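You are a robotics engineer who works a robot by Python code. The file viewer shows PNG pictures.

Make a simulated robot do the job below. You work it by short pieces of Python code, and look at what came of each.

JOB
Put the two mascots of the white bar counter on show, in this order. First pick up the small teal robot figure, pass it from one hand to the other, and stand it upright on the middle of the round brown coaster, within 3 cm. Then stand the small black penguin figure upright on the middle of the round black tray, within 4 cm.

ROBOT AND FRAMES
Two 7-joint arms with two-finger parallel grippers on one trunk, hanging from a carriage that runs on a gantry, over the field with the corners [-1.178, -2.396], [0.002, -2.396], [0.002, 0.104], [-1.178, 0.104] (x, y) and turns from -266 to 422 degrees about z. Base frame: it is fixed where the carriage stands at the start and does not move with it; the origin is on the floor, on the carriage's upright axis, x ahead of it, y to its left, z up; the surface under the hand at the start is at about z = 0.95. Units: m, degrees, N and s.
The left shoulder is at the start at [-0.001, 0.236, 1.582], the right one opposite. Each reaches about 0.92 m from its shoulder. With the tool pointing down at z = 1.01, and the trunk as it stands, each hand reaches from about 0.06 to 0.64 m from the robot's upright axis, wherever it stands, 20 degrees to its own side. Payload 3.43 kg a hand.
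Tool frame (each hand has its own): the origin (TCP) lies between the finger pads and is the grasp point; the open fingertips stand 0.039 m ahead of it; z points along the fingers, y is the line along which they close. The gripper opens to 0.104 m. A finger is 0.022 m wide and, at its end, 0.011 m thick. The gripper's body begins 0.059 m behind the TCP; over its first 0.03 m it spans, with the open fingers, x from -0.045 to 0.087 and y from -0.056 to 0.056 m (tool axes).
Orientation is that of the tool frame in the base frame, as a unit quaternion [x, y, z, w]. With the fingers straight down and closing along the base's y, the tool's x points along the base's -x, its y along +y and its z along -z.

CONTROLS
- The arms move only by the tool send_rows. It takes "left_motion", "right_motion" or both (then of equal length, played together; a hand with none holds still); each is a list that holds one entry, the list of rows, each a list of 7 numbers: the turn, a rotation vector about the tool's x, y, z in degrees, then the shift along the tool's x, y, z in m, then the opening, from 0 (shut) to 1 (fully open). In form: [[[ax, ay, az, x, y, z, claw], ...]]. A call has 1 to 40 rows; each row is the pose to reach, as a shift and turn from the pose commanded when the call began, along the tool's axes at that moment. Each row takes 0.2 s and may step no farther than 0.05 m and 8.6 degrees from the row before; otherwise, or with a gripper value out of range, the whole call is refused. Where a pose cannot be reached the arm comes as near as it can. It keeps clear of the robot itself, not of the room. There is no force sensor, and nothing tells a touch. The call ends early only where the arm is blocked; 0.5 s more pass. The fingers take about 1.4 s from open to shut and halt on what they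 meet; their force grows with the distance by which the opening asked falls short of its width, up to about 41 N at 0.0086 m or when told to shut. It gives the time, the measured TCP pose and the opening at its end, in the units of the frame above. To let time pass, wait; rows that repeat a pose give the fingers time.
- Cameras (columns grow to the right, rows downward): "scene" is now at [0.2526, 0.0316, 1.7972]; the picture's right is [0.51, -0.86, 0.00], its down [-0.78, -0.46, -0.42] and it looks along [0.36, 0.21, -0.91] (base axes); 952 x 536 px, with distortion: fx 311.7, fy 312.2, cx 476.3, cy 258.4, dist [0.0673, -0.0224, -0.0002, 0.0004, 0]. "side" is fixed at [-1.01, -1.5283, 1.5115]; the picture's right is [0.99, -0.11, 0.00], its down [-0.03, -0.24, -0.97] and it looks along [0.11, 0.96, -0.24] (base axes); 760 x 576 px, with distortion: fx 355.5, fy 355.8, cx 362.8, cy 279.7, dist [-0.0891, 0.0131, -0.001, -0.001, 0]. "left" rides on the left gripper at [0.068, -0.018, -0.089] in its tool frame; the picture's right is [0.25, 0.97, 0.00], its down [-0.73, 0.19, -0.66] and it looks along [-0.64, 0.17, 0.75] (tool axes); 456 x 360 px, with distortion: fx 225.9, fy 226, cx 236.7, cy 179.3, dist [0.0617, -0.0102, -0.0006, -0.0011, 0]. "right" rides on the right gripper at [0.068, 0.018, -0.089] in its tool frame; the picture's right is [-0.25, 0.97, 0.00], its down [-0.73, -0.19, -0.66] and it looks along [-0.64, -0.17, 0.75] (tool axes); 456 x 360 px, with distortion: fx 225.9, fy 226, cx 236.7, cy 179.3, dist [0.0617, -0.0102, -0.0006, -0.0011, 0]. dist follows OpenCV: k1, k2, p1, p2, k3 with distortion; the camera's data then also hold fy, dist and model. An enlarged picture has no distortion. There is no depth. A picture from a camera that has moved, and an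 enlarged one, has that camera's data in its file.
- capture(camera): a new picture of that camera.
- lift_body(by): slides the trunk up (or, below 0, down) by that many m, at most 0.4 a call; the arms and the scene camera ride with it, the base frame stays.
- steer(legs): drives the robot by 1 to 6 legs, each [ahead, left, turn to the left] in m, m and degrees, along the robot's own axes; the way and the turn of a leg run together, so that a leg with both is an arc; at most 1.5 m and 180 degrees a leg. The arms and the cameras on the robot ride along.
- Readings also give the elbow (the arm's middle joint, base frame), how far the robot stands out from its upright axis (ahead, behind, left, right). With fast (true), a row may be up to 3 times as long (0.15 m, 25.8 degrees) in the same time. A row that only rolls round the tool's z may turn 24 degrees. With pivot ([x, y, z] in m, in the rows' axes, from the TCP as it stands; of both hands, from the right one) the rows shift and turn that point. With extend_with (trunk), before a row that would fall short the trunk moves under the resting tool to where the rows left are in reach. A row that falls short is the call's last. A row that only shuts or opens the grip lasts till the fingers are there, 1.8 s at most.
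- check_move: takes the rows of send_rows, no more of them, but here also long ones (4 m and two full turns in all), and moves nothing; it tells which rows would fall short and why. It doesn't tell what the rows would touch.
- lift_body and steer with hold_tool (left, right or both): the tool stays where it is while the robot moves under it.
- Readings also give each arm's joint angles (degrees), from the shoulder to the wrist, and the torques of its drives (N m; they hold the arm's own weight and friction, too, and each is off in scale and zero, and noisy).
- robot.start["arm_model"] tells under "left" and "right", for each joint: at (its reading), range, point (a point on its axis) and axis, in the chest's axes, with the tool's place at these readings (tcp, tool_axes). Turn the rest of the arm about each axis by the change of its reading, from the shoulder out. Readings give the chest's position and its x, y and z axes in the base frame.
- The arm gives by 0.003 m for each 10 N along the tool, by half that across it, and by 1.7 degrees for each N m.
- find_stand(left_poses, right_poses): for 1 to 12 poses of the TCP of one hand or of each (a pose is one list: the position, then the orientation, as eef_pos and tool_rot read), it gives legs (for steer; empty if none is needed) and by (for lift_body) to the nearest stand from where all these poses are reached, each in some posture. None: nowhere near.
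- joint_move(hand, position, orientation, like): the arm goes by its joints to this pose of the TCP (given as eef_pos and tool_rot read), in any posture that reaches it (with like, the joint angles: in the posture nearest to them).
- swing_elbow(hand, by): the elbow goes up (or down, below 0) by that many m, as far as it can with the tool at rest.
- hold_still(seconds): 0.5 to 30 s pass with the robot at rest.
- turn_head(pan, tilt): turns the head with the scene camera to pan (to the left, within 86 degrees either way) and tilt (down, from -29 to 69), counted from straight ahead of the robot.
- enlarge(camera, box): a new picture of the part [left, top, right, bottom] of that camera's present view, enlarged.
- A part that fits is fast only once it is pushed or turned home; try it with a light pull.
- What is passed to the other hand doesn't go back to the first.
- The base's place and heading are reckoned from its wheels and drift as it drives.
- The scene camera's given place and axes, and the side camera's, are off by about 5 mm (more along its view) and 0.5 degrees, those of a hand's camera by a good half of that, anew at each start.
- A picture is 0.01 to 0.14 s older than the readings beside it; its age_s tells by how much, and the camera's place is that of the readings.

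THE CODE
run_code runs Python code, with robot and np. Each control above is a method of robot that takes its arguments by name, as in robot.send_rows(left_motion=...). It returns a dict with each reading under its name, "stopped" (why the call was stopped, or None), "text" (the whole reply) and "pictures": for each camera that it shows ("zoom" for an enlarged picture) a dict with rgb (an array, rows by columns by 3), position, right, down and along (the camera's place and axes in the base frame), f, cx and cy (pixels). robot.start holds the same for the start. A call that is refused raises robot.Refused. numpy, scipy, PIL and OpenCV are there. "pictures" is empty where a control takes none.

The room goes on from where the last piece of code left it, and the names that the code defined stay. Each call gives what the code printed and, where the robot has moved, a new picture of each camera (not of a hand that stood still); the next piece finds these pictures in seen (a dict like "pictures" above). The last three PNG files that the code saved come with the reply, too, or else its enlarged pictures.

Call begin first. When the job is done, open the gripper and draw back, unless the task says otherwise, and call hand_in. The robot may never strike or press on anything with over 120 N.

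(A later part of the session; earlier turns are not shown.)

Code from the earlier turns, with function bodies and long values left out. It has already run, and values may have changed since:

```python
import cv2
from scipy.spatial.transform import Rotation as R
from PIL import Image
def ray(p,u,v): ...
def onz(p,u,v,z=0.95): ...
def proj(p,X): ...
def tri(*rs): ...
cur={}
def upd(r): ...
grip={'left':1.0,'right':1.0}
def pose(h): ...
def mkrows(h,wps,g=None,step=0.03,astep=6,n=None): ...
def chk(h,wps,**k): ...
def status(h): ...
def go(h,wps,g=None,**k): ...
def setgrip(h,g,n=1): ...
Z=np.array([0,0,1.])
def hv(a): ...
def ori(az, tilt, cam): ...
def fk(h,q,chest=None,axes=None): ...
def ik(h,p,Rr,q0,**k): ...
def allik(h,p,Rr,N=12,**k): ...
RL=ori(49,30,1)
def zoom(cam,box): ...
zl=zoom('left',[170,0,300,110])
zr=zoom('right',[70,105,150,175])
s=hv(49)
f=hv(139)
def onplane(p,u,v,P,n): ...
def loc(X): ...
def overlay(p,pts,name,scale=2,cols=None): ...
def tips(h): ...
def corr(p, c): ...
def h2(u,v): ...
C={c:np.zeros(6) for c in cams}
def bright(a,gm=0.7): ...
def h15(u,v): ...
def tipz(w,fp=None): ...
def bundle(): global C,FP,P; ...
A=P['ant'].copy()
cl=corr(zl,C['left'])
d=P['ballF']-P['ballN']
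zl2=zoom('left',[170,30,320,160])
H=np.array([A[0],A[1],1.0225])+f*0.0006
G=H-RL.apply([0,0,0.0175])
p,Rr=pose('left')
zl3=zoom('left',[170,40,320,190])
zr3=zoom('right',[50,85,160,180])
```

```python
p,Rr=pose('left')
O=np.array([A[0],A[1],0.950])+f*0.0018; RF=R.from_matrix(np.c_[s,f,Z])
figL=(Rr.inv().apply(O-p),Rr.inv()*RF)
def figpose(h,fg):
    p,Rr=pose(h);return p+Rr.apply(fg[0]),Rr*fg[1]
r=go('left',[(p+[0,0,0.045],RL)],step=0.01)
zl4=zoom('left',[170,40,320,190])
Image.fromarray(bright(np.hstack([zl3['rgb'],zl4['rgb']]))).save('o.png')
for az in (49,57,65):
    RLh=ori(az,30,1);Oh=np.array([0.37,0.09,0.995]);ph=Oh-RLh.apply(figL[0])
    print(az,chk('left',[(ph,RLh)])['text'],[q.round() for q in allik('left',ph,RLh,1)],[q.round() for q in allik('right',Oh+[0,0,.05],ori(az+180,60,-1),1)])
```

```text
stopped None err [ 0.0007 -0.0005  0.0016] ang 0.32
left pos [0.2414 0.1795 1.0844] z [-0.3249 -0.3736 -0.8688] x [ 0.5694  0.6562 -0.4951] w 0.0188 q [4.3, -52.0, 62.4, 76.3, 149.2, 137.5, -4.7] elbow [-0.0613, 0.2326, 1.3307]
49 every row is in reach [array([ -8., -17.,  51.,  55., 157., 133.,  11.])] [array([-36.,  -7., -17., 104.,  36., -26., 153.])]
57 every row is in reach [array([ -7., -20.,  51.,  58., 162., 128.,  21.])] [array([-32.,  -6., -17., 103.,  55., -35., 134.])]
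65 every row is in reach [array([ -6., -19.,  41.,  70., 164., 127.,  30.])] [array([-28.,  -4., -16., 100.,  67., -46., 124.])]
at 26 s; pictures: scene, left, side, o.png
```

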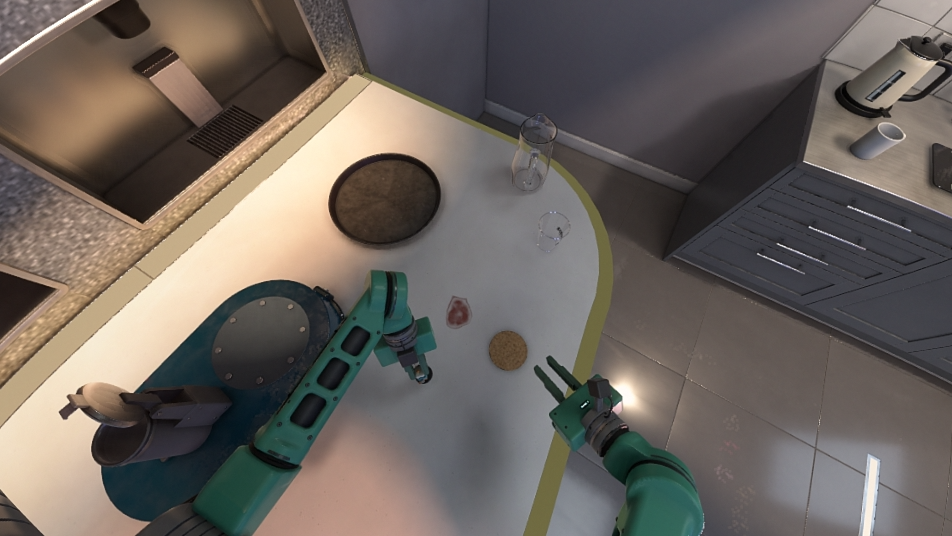

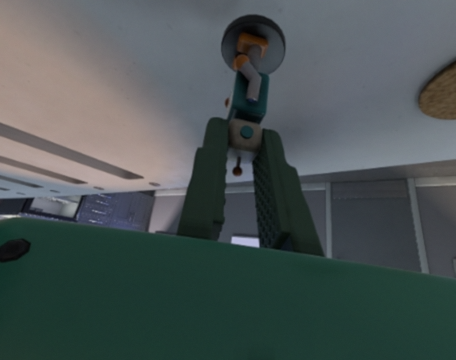

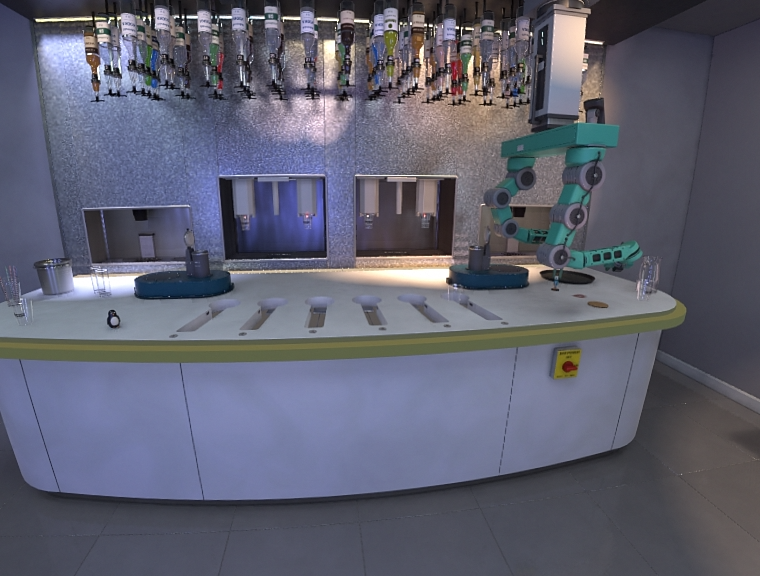

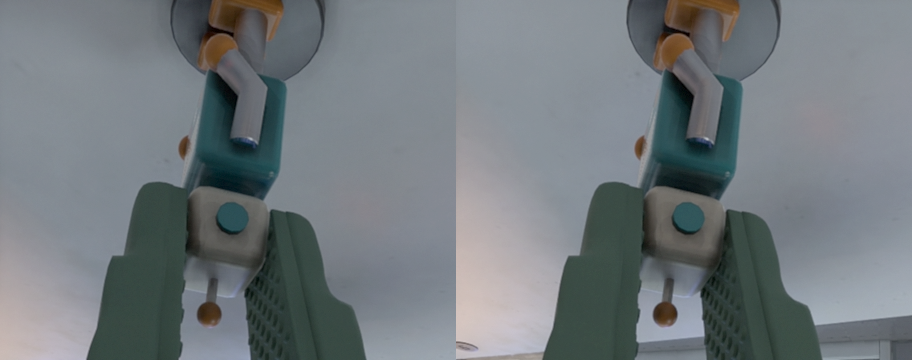

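```python
az=55;RLh=ori(az,30,1);Oh=np.array([0.37,0.09,0.995]);ph=Oh-RLh.apply(figL[0])
r=go('left',[(ph,RLh)],step=0.015)
Of,Rf=figpose('left',figL);print(Of,Rf.as_matrix())
R_in_fig=ori(180,60,-1)   # in the figure's frame (x = shoulder line)
def rtarget(back):
    Of,Rf=figpose('left',figL);Rr=Rf*R_in_fig
    return Of+Rf.apply([0,0,0.046])-Rr.apply([0,0,0.013+back]),Rr
setgrip('right',0.5)
c=chk('right',[rtarget(0.07),rtarget(0)]);print(c['text'])
r=go('right',[rtarget(0.07)],step=0.02,astep=4)
def figpts(Of,Rf): return [Of+Rf.apply(x) for x in ([0,0,.0897],[-.0128,0,.072],[.0128,0,.072],[-.018,.0086,.0345],[.018,.0086,.0345],[0,0,.004],[-.017,0,.0555])]
zr5=zoom('right',[165,20,335,170]);overlay(corr(zr5,C['right']),figpts(*figpose('left',figL)),'o2.png')
```

```text
stopped None err [-0.002   0.0001 -0.0007] ang 0.35
left pos [0.373  0.0964 1.0821] z [-0.2926 -0.4086 -0.8645] x [ 0.4964  0.7078 -0.5026] w 0.0188 q [-6.8, -19.1, 50.8, 57.4, 160.1, 129.7, 17.8] elbow [0.0638, 0.2279, 1.3114]
[0.3675 0.0901 0.9943] [[ 0.5783 -0.8158 -0.0001]
 [ 0.8158  0.5783 -0.0015]
 [ 0.0013  0.0008  1.    ]]
stopped None
right pos [ 0.3604 -0.061   1.169 ] z [ 0.3684  0.7848 -0.4984] x [0.2096 0.4522 0.8669] w 0.0519 q [-1.5, -17.9, -11.5, 126.4, 79.3, -84.4, 134.6] elbow [-0.0975, -0.2403, 1.2692]
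every row is in reach
stopped None err [-0.0009  0.0001 -0.0006] ang 0.37
right pos [0.3252 0.0316 1.0815] z [ 0.496   0.7076 -0.5033] x [0.289  0.412  0.8641] w 0.0519 q [-27.9, -20.4, -15.2, 118.3, 54.4, -39.6, 137.0] elbow [-0.1055, -0.2912, 1.276]
at 32 s; pictures: scene, right, left, side, o2.png
```

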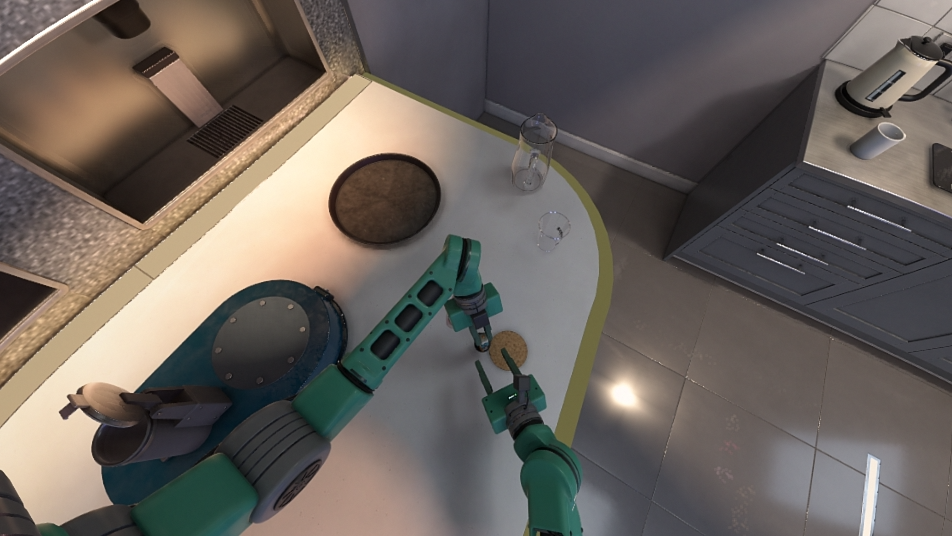

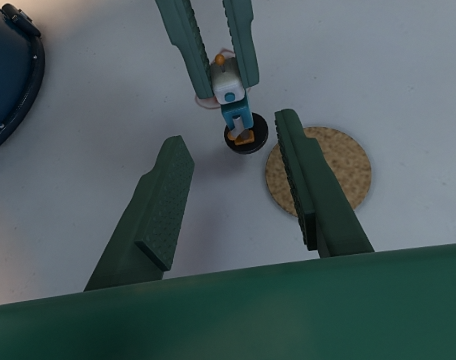

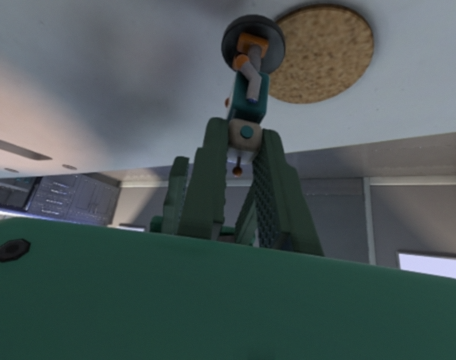

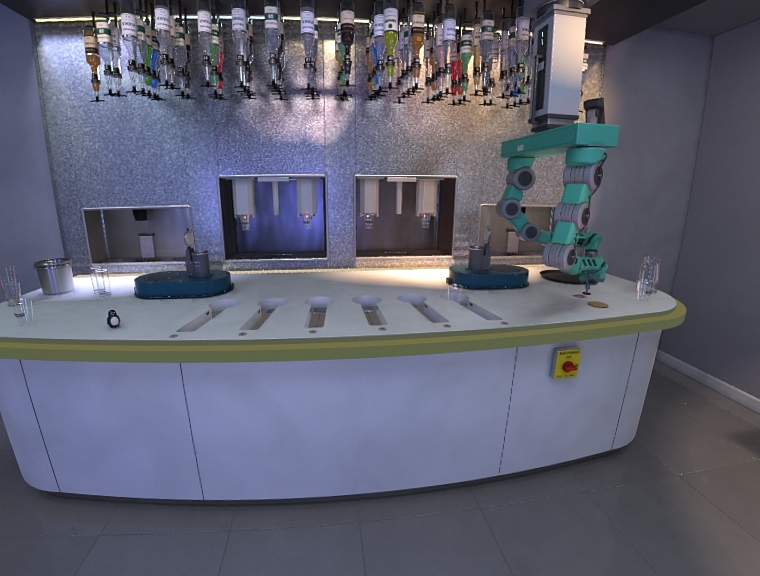

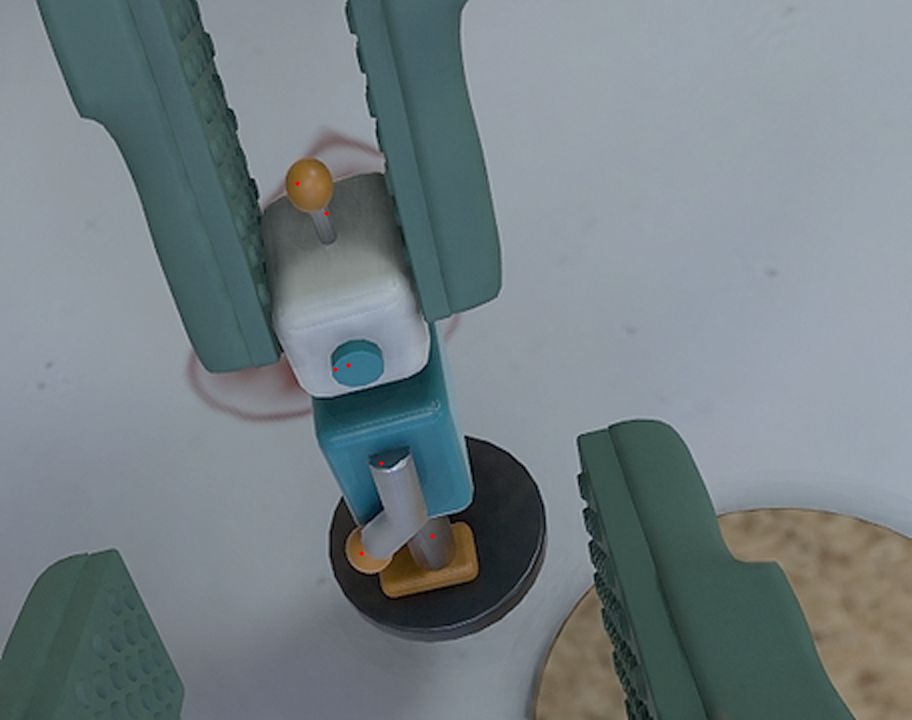

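```python
def rt2(back):
    p,Rr=rtarget(back);return p+Rr.apply([0,0.001,0]),Rr
r=go('right',[rt2(0.025)],step=0.01)
r=go('right',[rt2(0.0)],step=0.007)
p,Rr=pose('right');Of,Rf=figpose('left',figL);print('torso in right tool',Rr.inv().apply(Of+Rf.apply([0,0,.046])-p))
zr5=zoom('right',[150,50,320,210]);overlay(corr(zr5,C['right']),figpts(*figpose('left',figL)),'o2.png')
zl5=zoom('left',[160,20,330,180]);Image.fromarray(bright(cv2.resize(zl5['rgb'],None,fx=2,fy=2))).save('o.png')
zs5=zoom('side',[570,265,610,300]);Image.fromarray(bright(zs5['rgb'])).save('o3.png')
```

```text
stopped None err [0.0001 0.0007 0.0018] ang 0.21
right pos [0.3498 0.0631 1.0613] z [ 0.504   0.7061 -0.4975] x [0.2872 0.4062 0.8675] w 0.0519 q [-31.5, -13.4, -15.4, 109.6, 51.6, -34.5, 138.1] elbow [-0.0702, -0.28, 1.2657]
stopped None err [-0.0002  0.0015  0.0005] ang 0.21
right pos [0.3619 0.0815 1.0475] z [ 0.504   0.7061 -0.4975] x [0.2872 0.4062 0.8675] w 0.0519 q [-33.0, -9.4, -15.6, 104.4, 51.0, -32.1, 137.7] elbow [-0.0521, -0.2672, 1.2583]
torso in right tool [-0.0008  0.0001  0.0125]
at 35 s; pictures: scene, right, side, o2.png, o.png, o3.png
```

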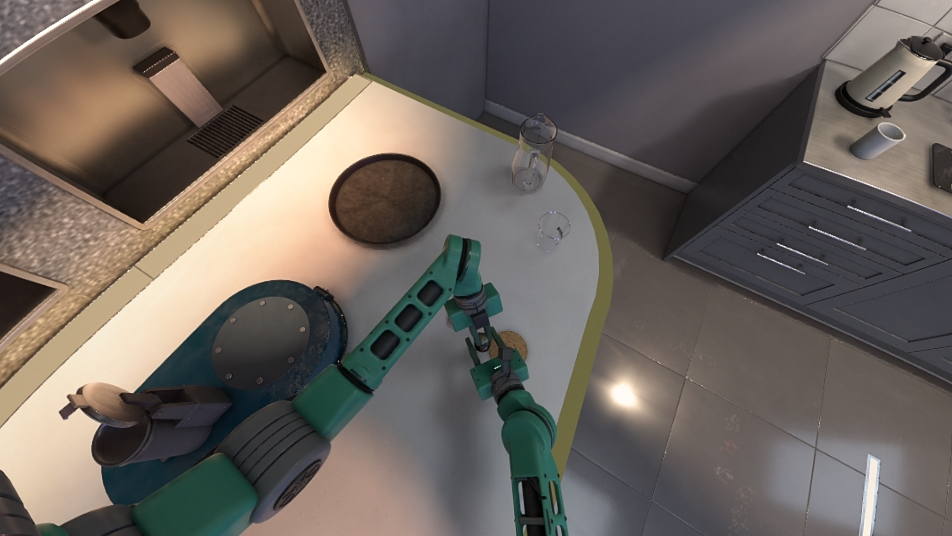

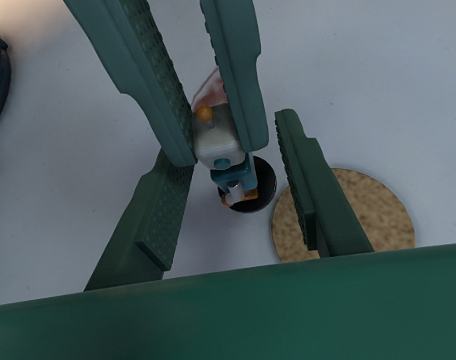

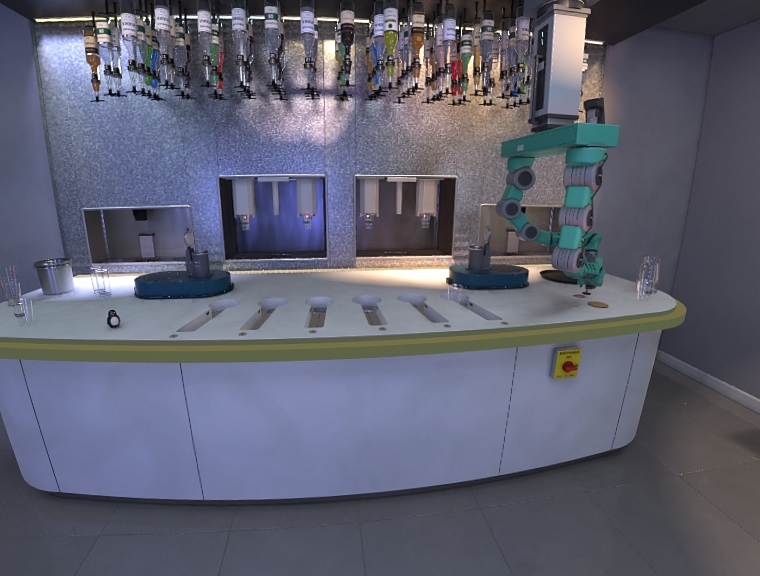

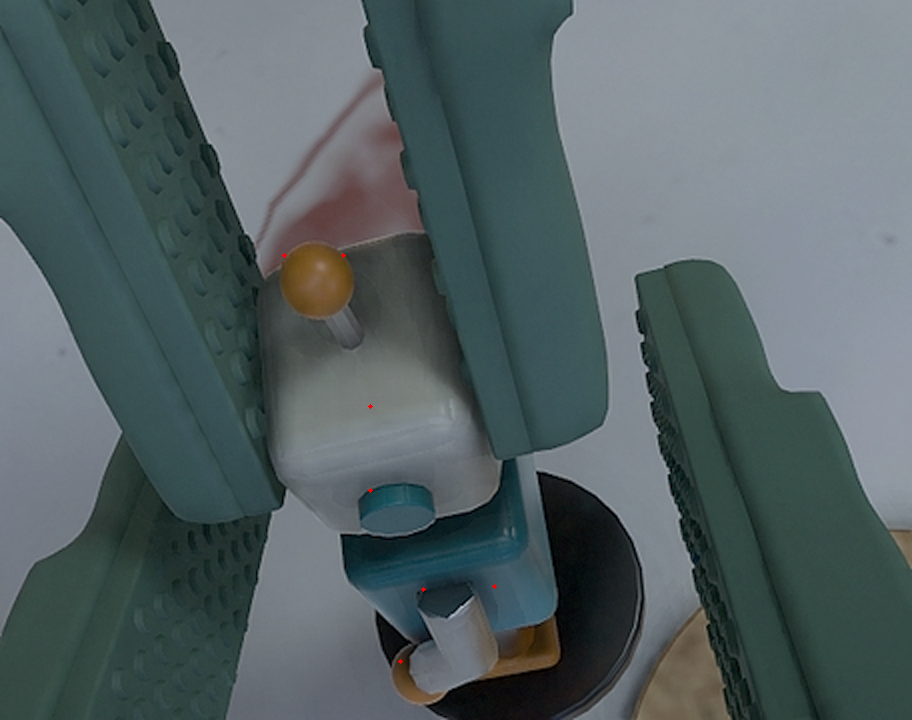

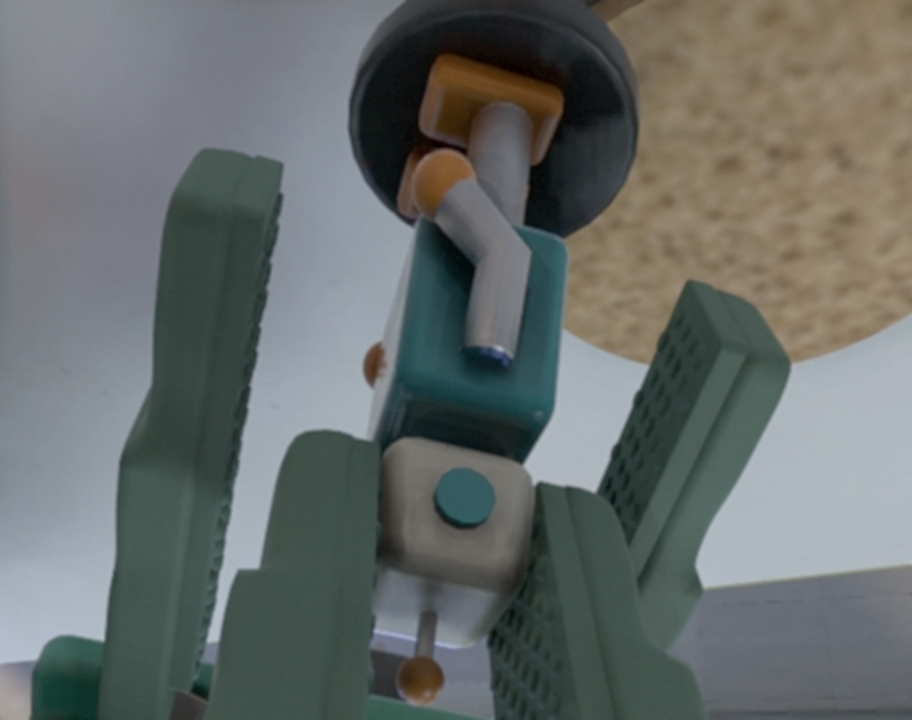

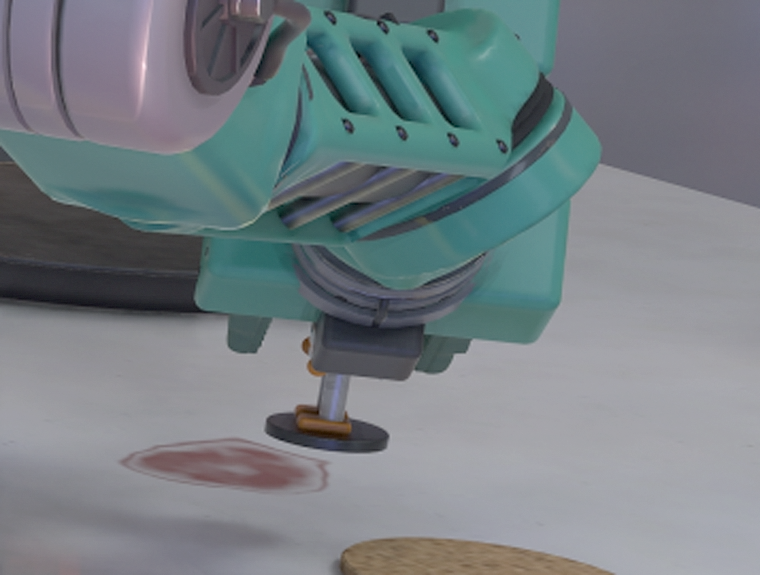

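```python
r=upd(robot.send_rows(right_motion=[[[0,0,0,-0.0005,0.0017,0,0.5],[0,0,0,-0.0005,0.0017,0,0.29],[0,0,0,-0.0005,0.0017,0,0.29]]]));grip['right']=0.29
status('right');status('left')
zr5=zoom('right',[150,70,320,230]);overlay(corr(zr5,C['right']),figpts(*figpose('left',figL))+[P['coast']],'o2.png')
zl5=zoom('left',[160,20,330,180]);Image.fromarray(bright(cv2.resize(zl5['rgb'],None,fx=2,fy=2))).save('o.png')
```

```text
right pos [0.3624 0.079  1.0466] z [ 0.5019  0.7031 -0.5037] x [0.2925 0.41   0.8639] w 0.0303 q [-32.6, -9.2, -15.5, 104.3, 50.8, -33.0, 138.3] elbow [-0.0509, -0.2692, 1.2621]
left pos [0.3733 0.0962 1.0823] z [-0.2916 -0.4103 -0.8641] x [ 0.4965  0.7072 -0.5033] w 0.0188 q [-6.8, -19.0, 50.8, 57.3, 160.2, 129.7, 17.9] elbow [0.0638, 0.2279, 1.3114]
at 36 s; pictures: scene, right, side, o2.png, o.png
```

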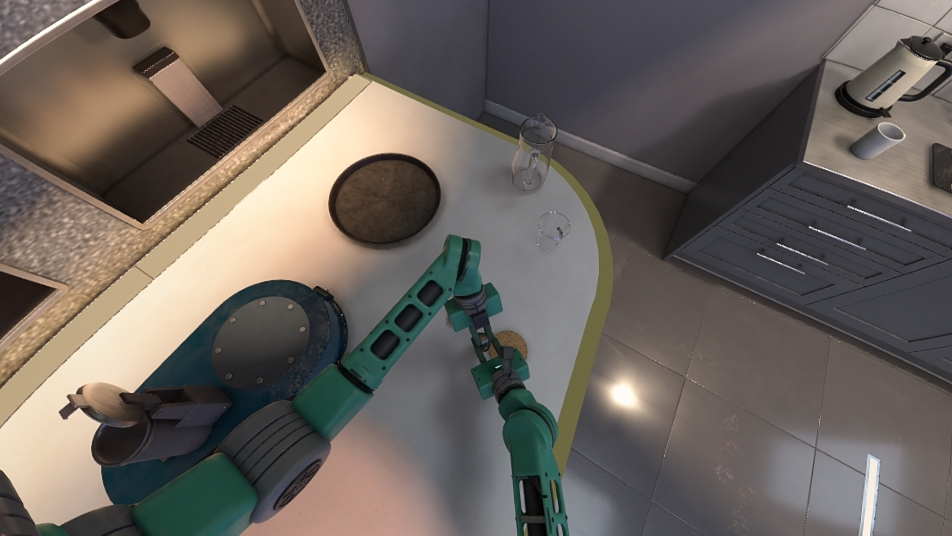

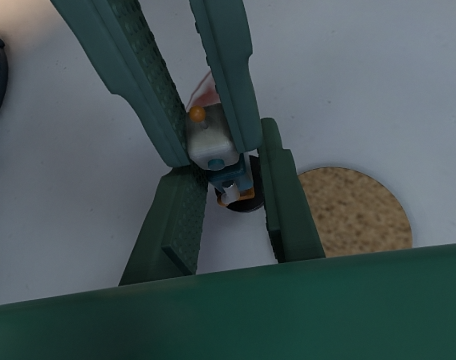

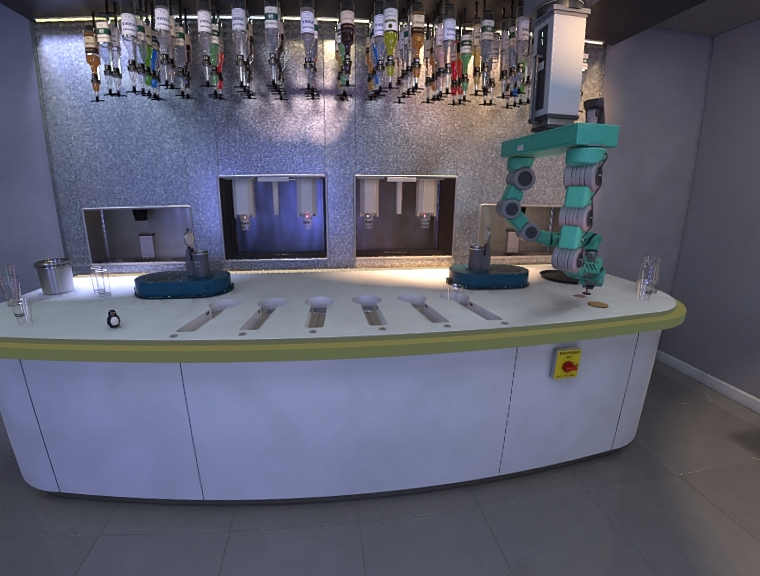

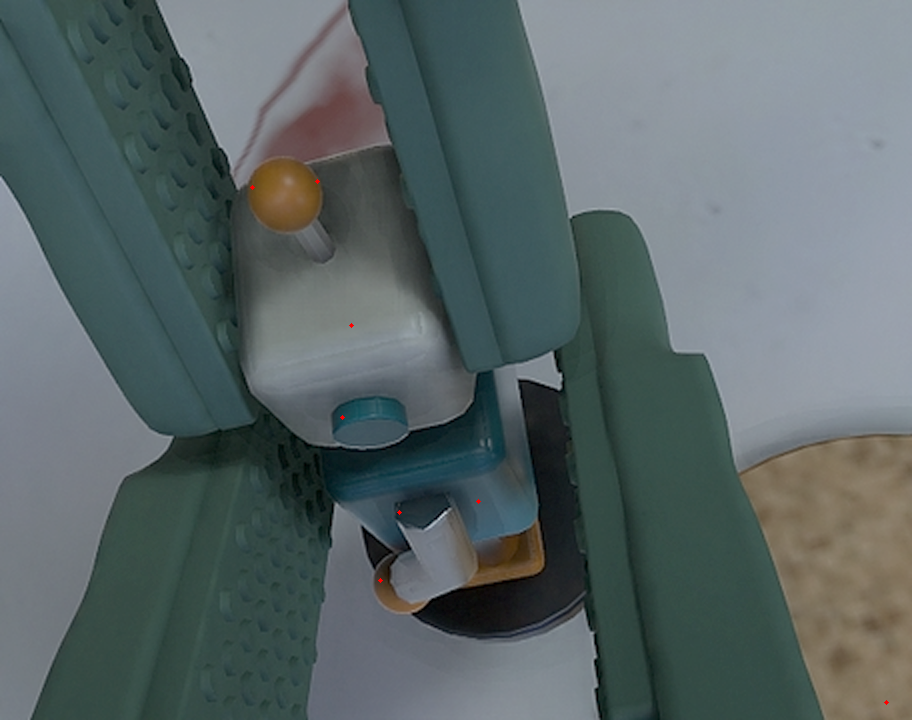

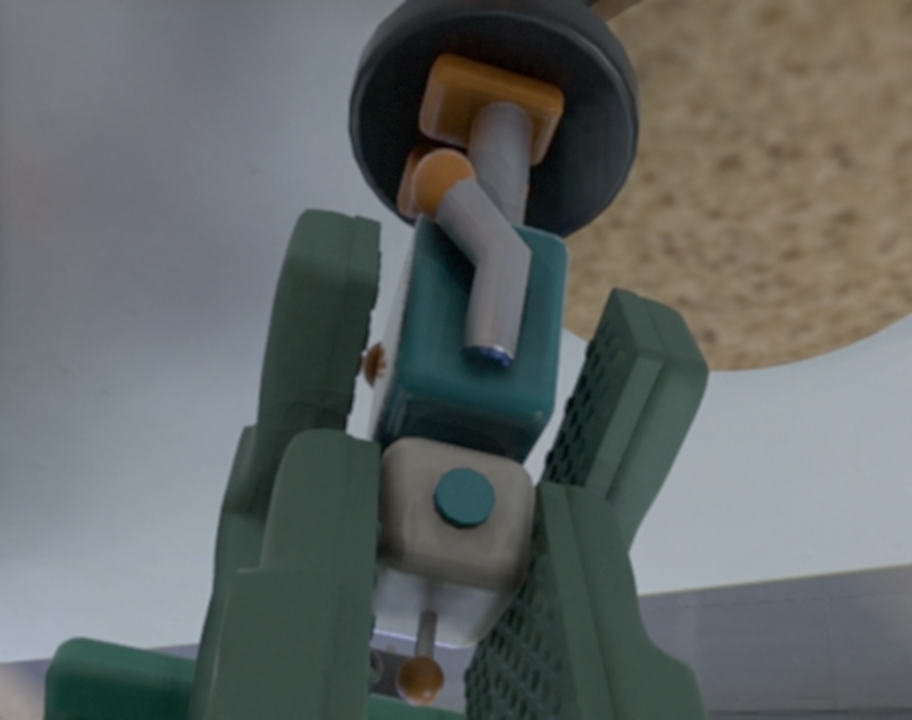

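```python
c5=corr(zl5,C['left']);p,Rr=pose('right');Of,Rf=figpose('left',figL)
zt=p+Rr.apply([0,0,tipz(0.03)]);n=Rr.apply([1,0,0])
ys=[]
for uv in [(380,222),(615,290)]:
    X=onplane(c5,*h2(*uv),p+Rr.apply([-0.0105,0,0]),n);l=Rf.inv().apply(X-Of);print(l);ys.append(l[1])
off=np.mean(ys);print('right midplane in figure f',off, 'tool y . f',Rr.apply([0,1,0])@Rf.apply([0,1,0]))
dy=float(np.clip(off,-0.0015,0.0015))
r=upd(robot.send_rows(right_motion=[[[0,0,0,0,dy,0,0.29],[0,0,0,0,dy,0,0.23],[0,0,0,0,dy,0,0.17],[0,0,0,0,dy,0,0.11],[0,0,0,0,dy,0,0.11]]]));grip['right']=0.11
print(r['stopped']);status('right');status('left')
zr6=zoom('right',[150,70,320,230]);Image.fromarray(bright(cv2.resize(zr6['rgb'],None,fx=2,fy=2))).save('o2.png')
zl6=zoom('left',[160,20,330,180]);Image.fromarray(bright(cv2.resize(zl6['rgb'],None,fx=2,fy=2))).save('o.png')
```

```text
[0.0062 0.0147 0.0294]
[ 0.0059 -0.0178  0.0295]
right midplane in figure f -0.001541483943163057 tool y . f -0.9999929772201094
None
right pos [0.3623 0.0797 1.0463] z [ 0.5059  0.7059 -0.4957] x [0.2871 0.4041 0.8685] w 0.02 q [-32.8, -9.3, -15.5, 104.2, 51.5, -32.2, 137.2] elbow [-0.0499, -0.2708, 1.2602]
left pos [0.3734 0.0962 1.0823] z [-0.2921 -0.4102 -0.864 ] x [ 0.4979  0.7061 -0.5035] w 0.0188 q [-6.8, -19.1, 50.8, 57.4, 160.2, 129.6, 17.8] elbow [0.0638, 0.2279, 1.3114]
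at 38 s; pictures: scene, right, side, o2.png, o.png
```

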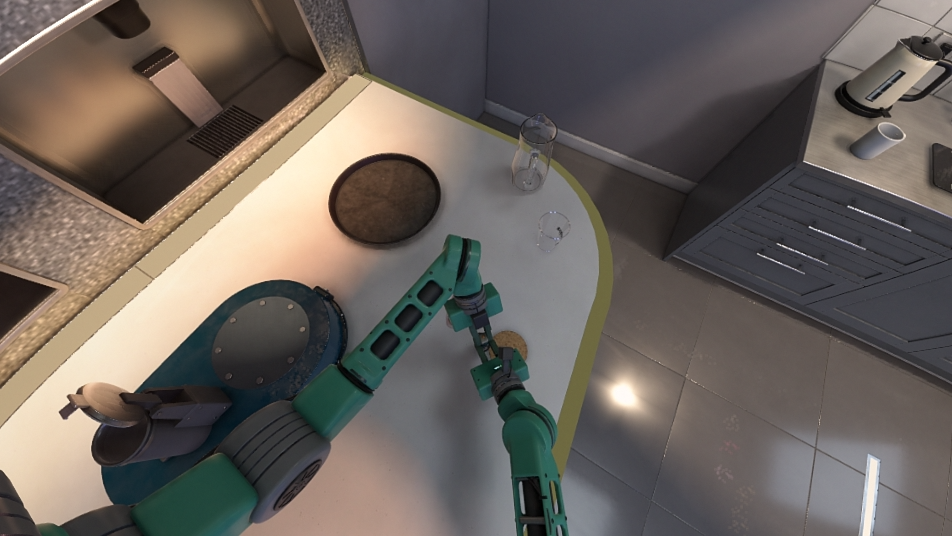

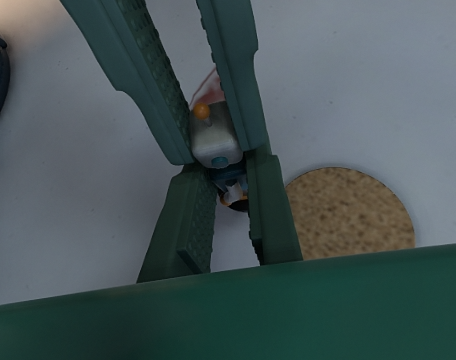

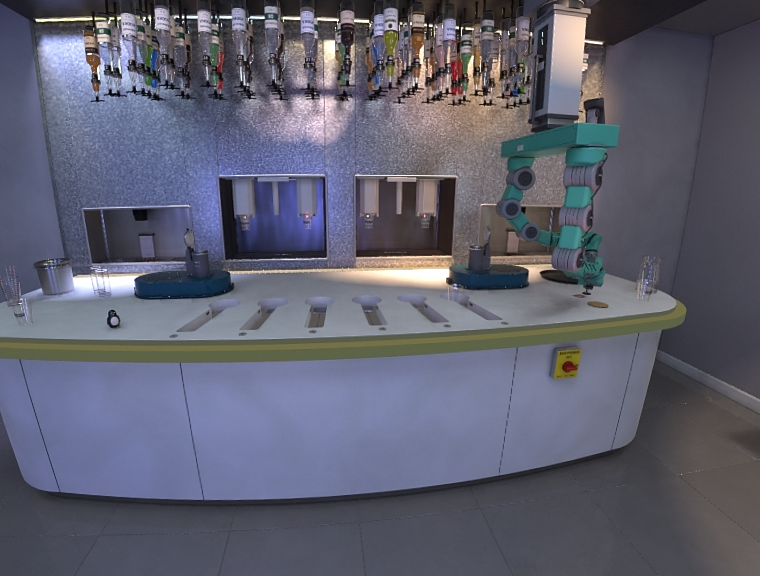

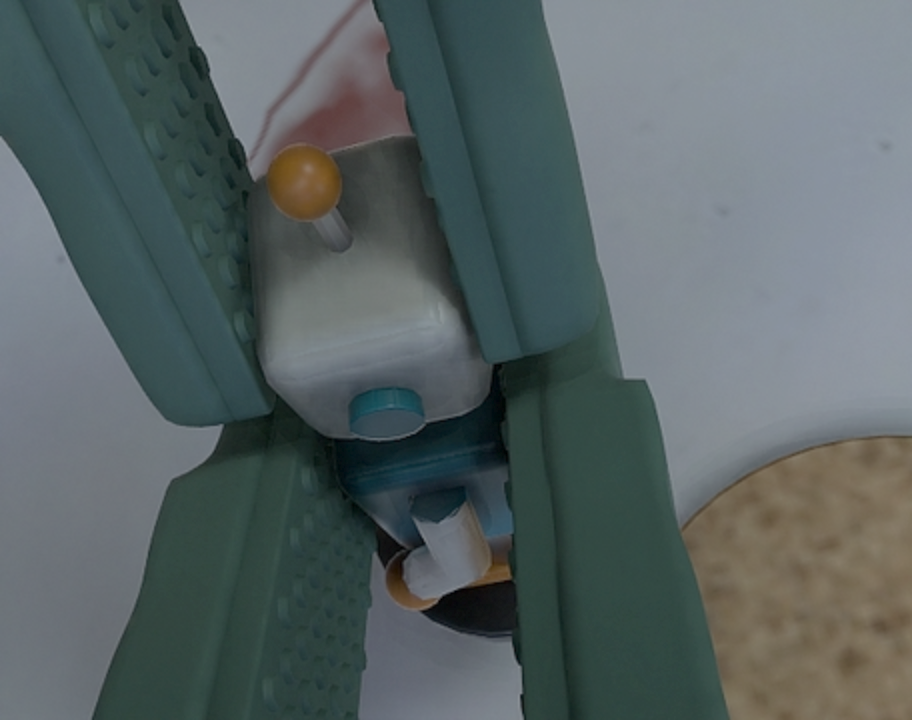

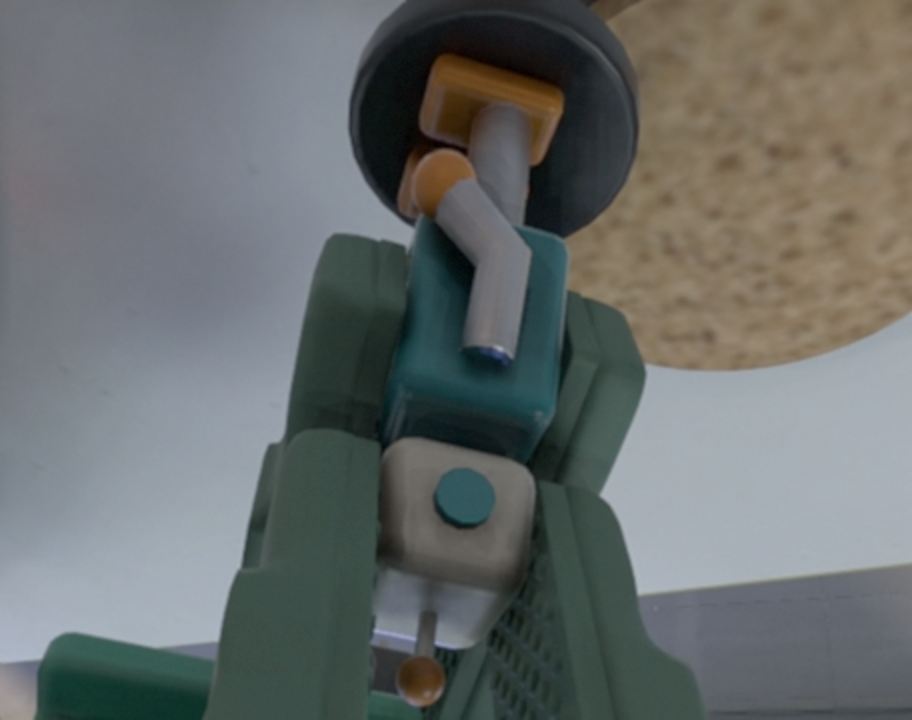

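```python
Of,Rf=figpose('left',figL);p,Rr=pose('right')
figR=(Rr.inv().apply(Of-p)+[0,0.001,0],Rr.inv()*Rf)
r=upd(robot.send_rows(left_motion=[[[0,0,0,0,0,0,0.2],[0,0,0,0,0,0,0.33],[0,0,0,0,0,0,0.33]]]));grip['left']=0.33
status('left');status('right')
if cur['left_width']>0.03:
    p,Rr=pose('left')
    r=go('left',[(p-Rr.apply([0,0,0.03]),None),(p-Rr.apply([0,0,0.09]),None)],step=0.012)
status('right')
zr7=zoom('right',[150,70,320,230]);overlay(corr(zr7,C['right']),figpts(*figpose('right',figR)),'o2.png')
zl7=zoom('left',[170,0,400,170]);overlay(corr(zl7,C['left']),figpts(*figpose('right',figR))+[P['coast']],'o.png')
```

```text
left pos [0.3734 0.0962 1.0823] z [-0.2921 -0.4102 -0.864 ] x [ 0.4979  0.7061 -0.5035] w 0.0338 q [-6.8, -19.1, 50.8, 57.4, 160.2, 129.6, 17.8] elbow [0.0638, 0.2279, 1.3114]
right pos [0.3623 0.0797 1.0462] z [ 0.5078  0.7044 -0.496 ] x [0.2877 0.404  0.8683] w 0.02 q [-32.8, -9.3, -15.5, 104.2, 51.5, -32.2, 137.2] elbow [-0.0499, -0.2708, 1.2602]
stopped None err [ 0.0007  0.0004 -0.0002] ang None
left pos [0.4004 0.1335 1.1599] z [-0.2921 -0.4102 -0.864 ] x [ 0.4979  0.7061 -0.5035] w 0.0338 q [-1.8, -18.8, 61.6, 53.9, 147.7, 146.8, 4.4] elbow [0.0844, 0.2333, 1.3404]
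right pos [0.3624 0.0797 1.0462] z [ 0.5078  0.7044 -0.496 ] x [0.2877 0.404  0.8683] w 0.02 q [-32.8, -9.1, -15.7, 103.6, 52.1, -31.7, 136.3] elbow [-0.0509, -0.2667, 1.2625]
at 41 s; pictures: scene, left, side, o2.png, o.png
```

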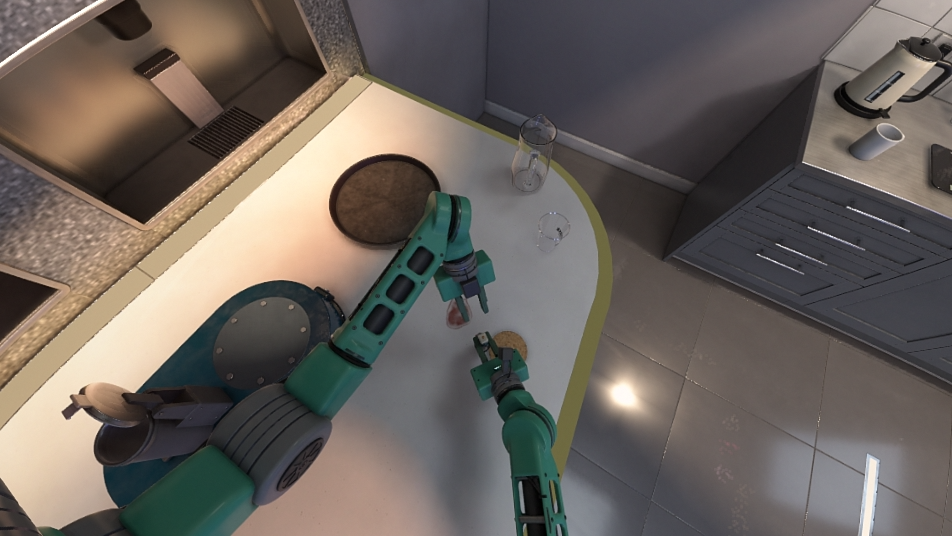

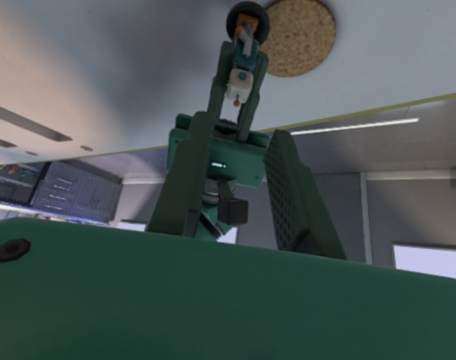

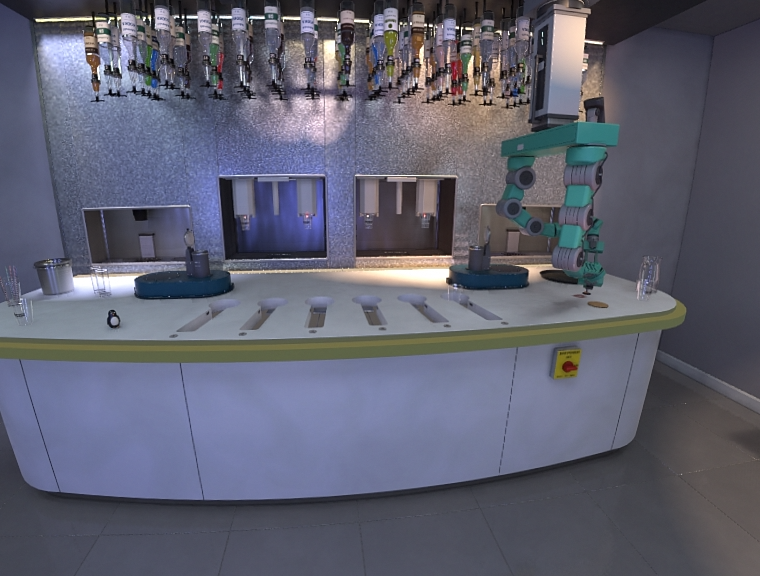

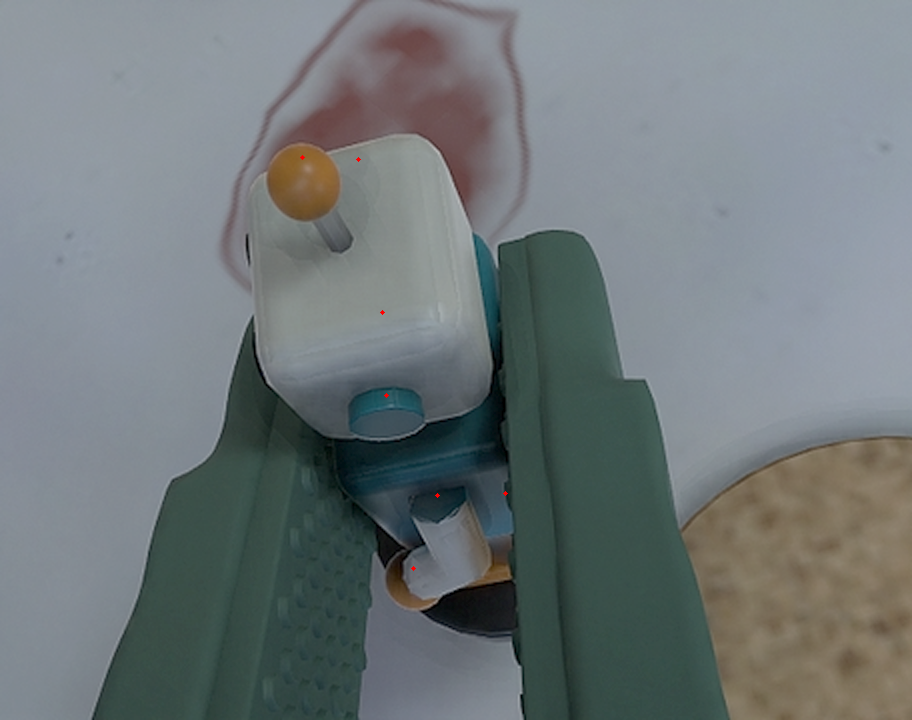

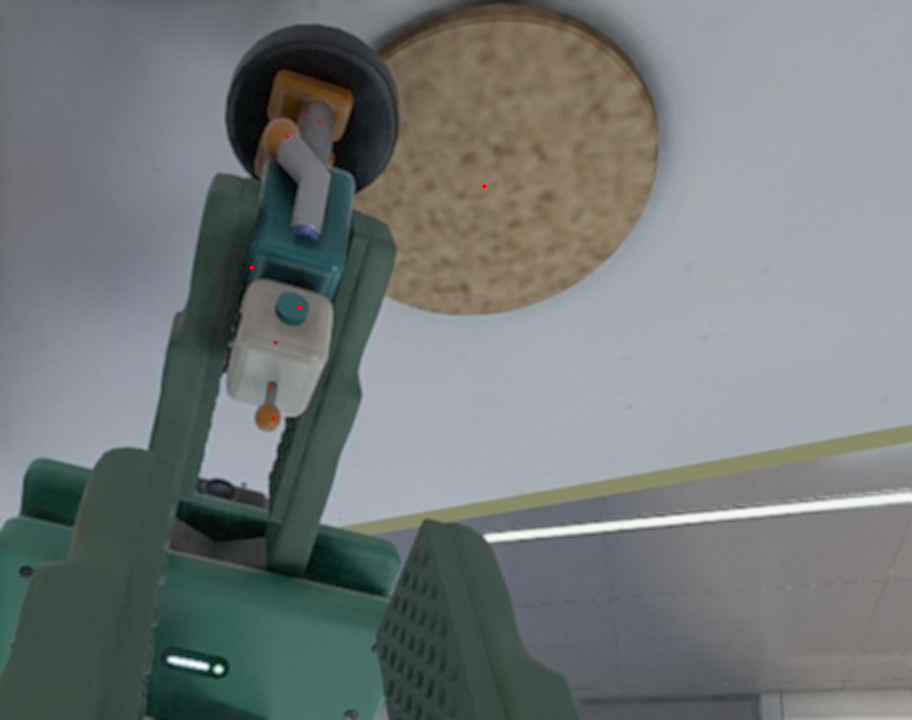

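```python
def hand_for(fg,Ot,Rt):
    Rr=Rt*fg[1].inv();return np.array(Ot)-Rr.apply(fg[0]),Rr
Rt=R.from_euler('z',62,degrees=True);CO=P['coast'].copy()
w1=hand_for(figR,[CO[0],CO[1],0.99],Rt);w2=hand_for(figR,[CO[0],CO[1],0.968],Rt)
print(chk('right',[w1,w2,hand_for(figR,[CO[0],CO[1],0.953],Rt)])['text'])
r=go('right',[w1,w2],step=0.01,astep=2)
Of,Rf=figpose('right',figR);print(Of,Rf.apply(Z))
def circ(c,rad,n=24): return [np.array(c)+rad*hv(a) for a in np.arange(n)*360/n]
zl8=zoom('left',[220,0,380,130]);overlay(corr(zl8,C['left']),circ(CO,0.049)+circ(Of,0.0205),'o.png')
zs8=zoom('side',[578,285,618,315]);overlay(corr(zs8,C['side']),circ(CO,0.049)+circ(Of,0.0205),'o2.png',scale=1)
```

```text
every row is in reach
stopped None err [0.0005 0.0009 0.0001] ang 0.66
right pos [0.3902 0.0167 1.0199] z [ 0.4     0.7681 -0.5   ] x [0.2337 0.442  0.866 ] w 0.02 q [-16.0, -5.3, -15.7, 96.2, 76.1, -52.7, 113.2] elbow [-0.0369, -0.2453, 1.2596]
[0.395  0.0269 0.968 ] [0.005  0.0028 1.    ]
at 43 s; pictures: scene, right, side, o.png, o2.png
```

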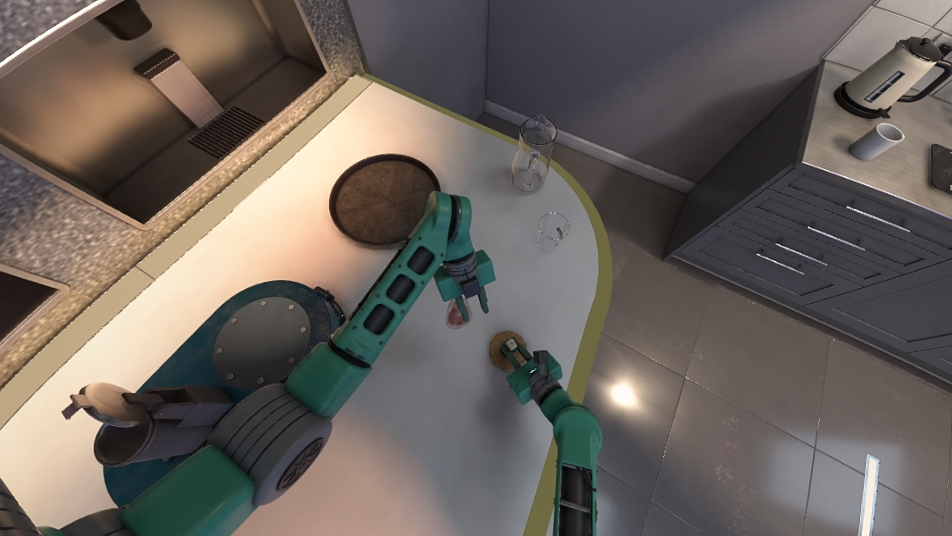

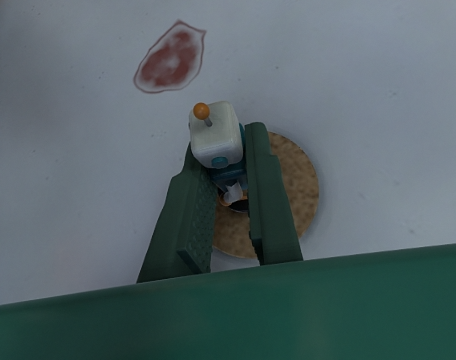

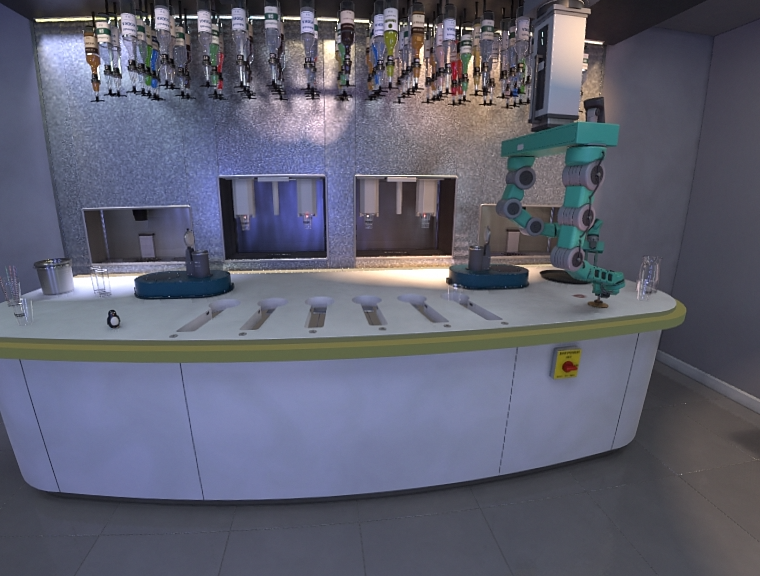

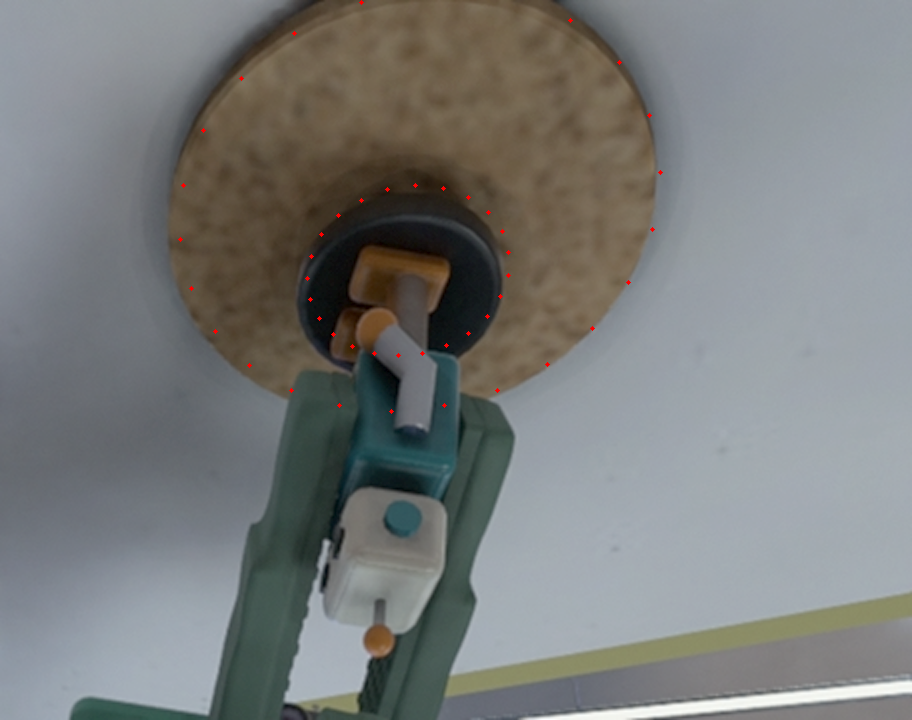

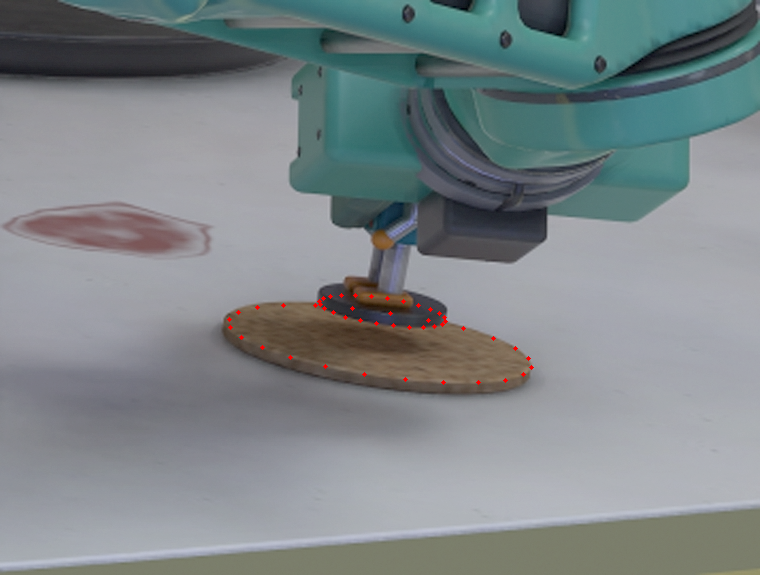

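```python
p,Rr=pose('right')
r=go('right',[(p-[0,0,0.009],None),(p-[0,0,0.0135],None)],step=0.003)
Of,Rf=figpose('right',figR);print(Of,Rf.apply(Z),cur['right_joint torques'])
zl8=zoom('left',[220,0,380,130]);overlay(corr(zl8,C['left']),circ(CO,0.049)+circ(Of,0.0205),'o.png')
zs8=zoom('side',[578,285,618,315]);Image.fromarray(bright(zs8['rgb'])).save('o2.png')
```

```text
stopped None err [-0.0014 -0.0008  0.0025] ang None
right pos [0.3888 0.0159 1.0089] z [ 0.4013  0.7664 -0.5015] x [0.2345 0.4433 0.8651] w 0.02 q [-16.0, -4.3, -16.1, 93.8, 77.5, -51.6, 110.5] elbow [-0.0333, -0.2433, 1.2575]
[0.3936 0.026  0.957 ] [0.005  0.0048 1.    ] [0.09, 7.08, 7.34, 7.99, 0.45, 0.79, 0.39]
at 45 s; pictures: scene, right, side, o.png, o2.png
```

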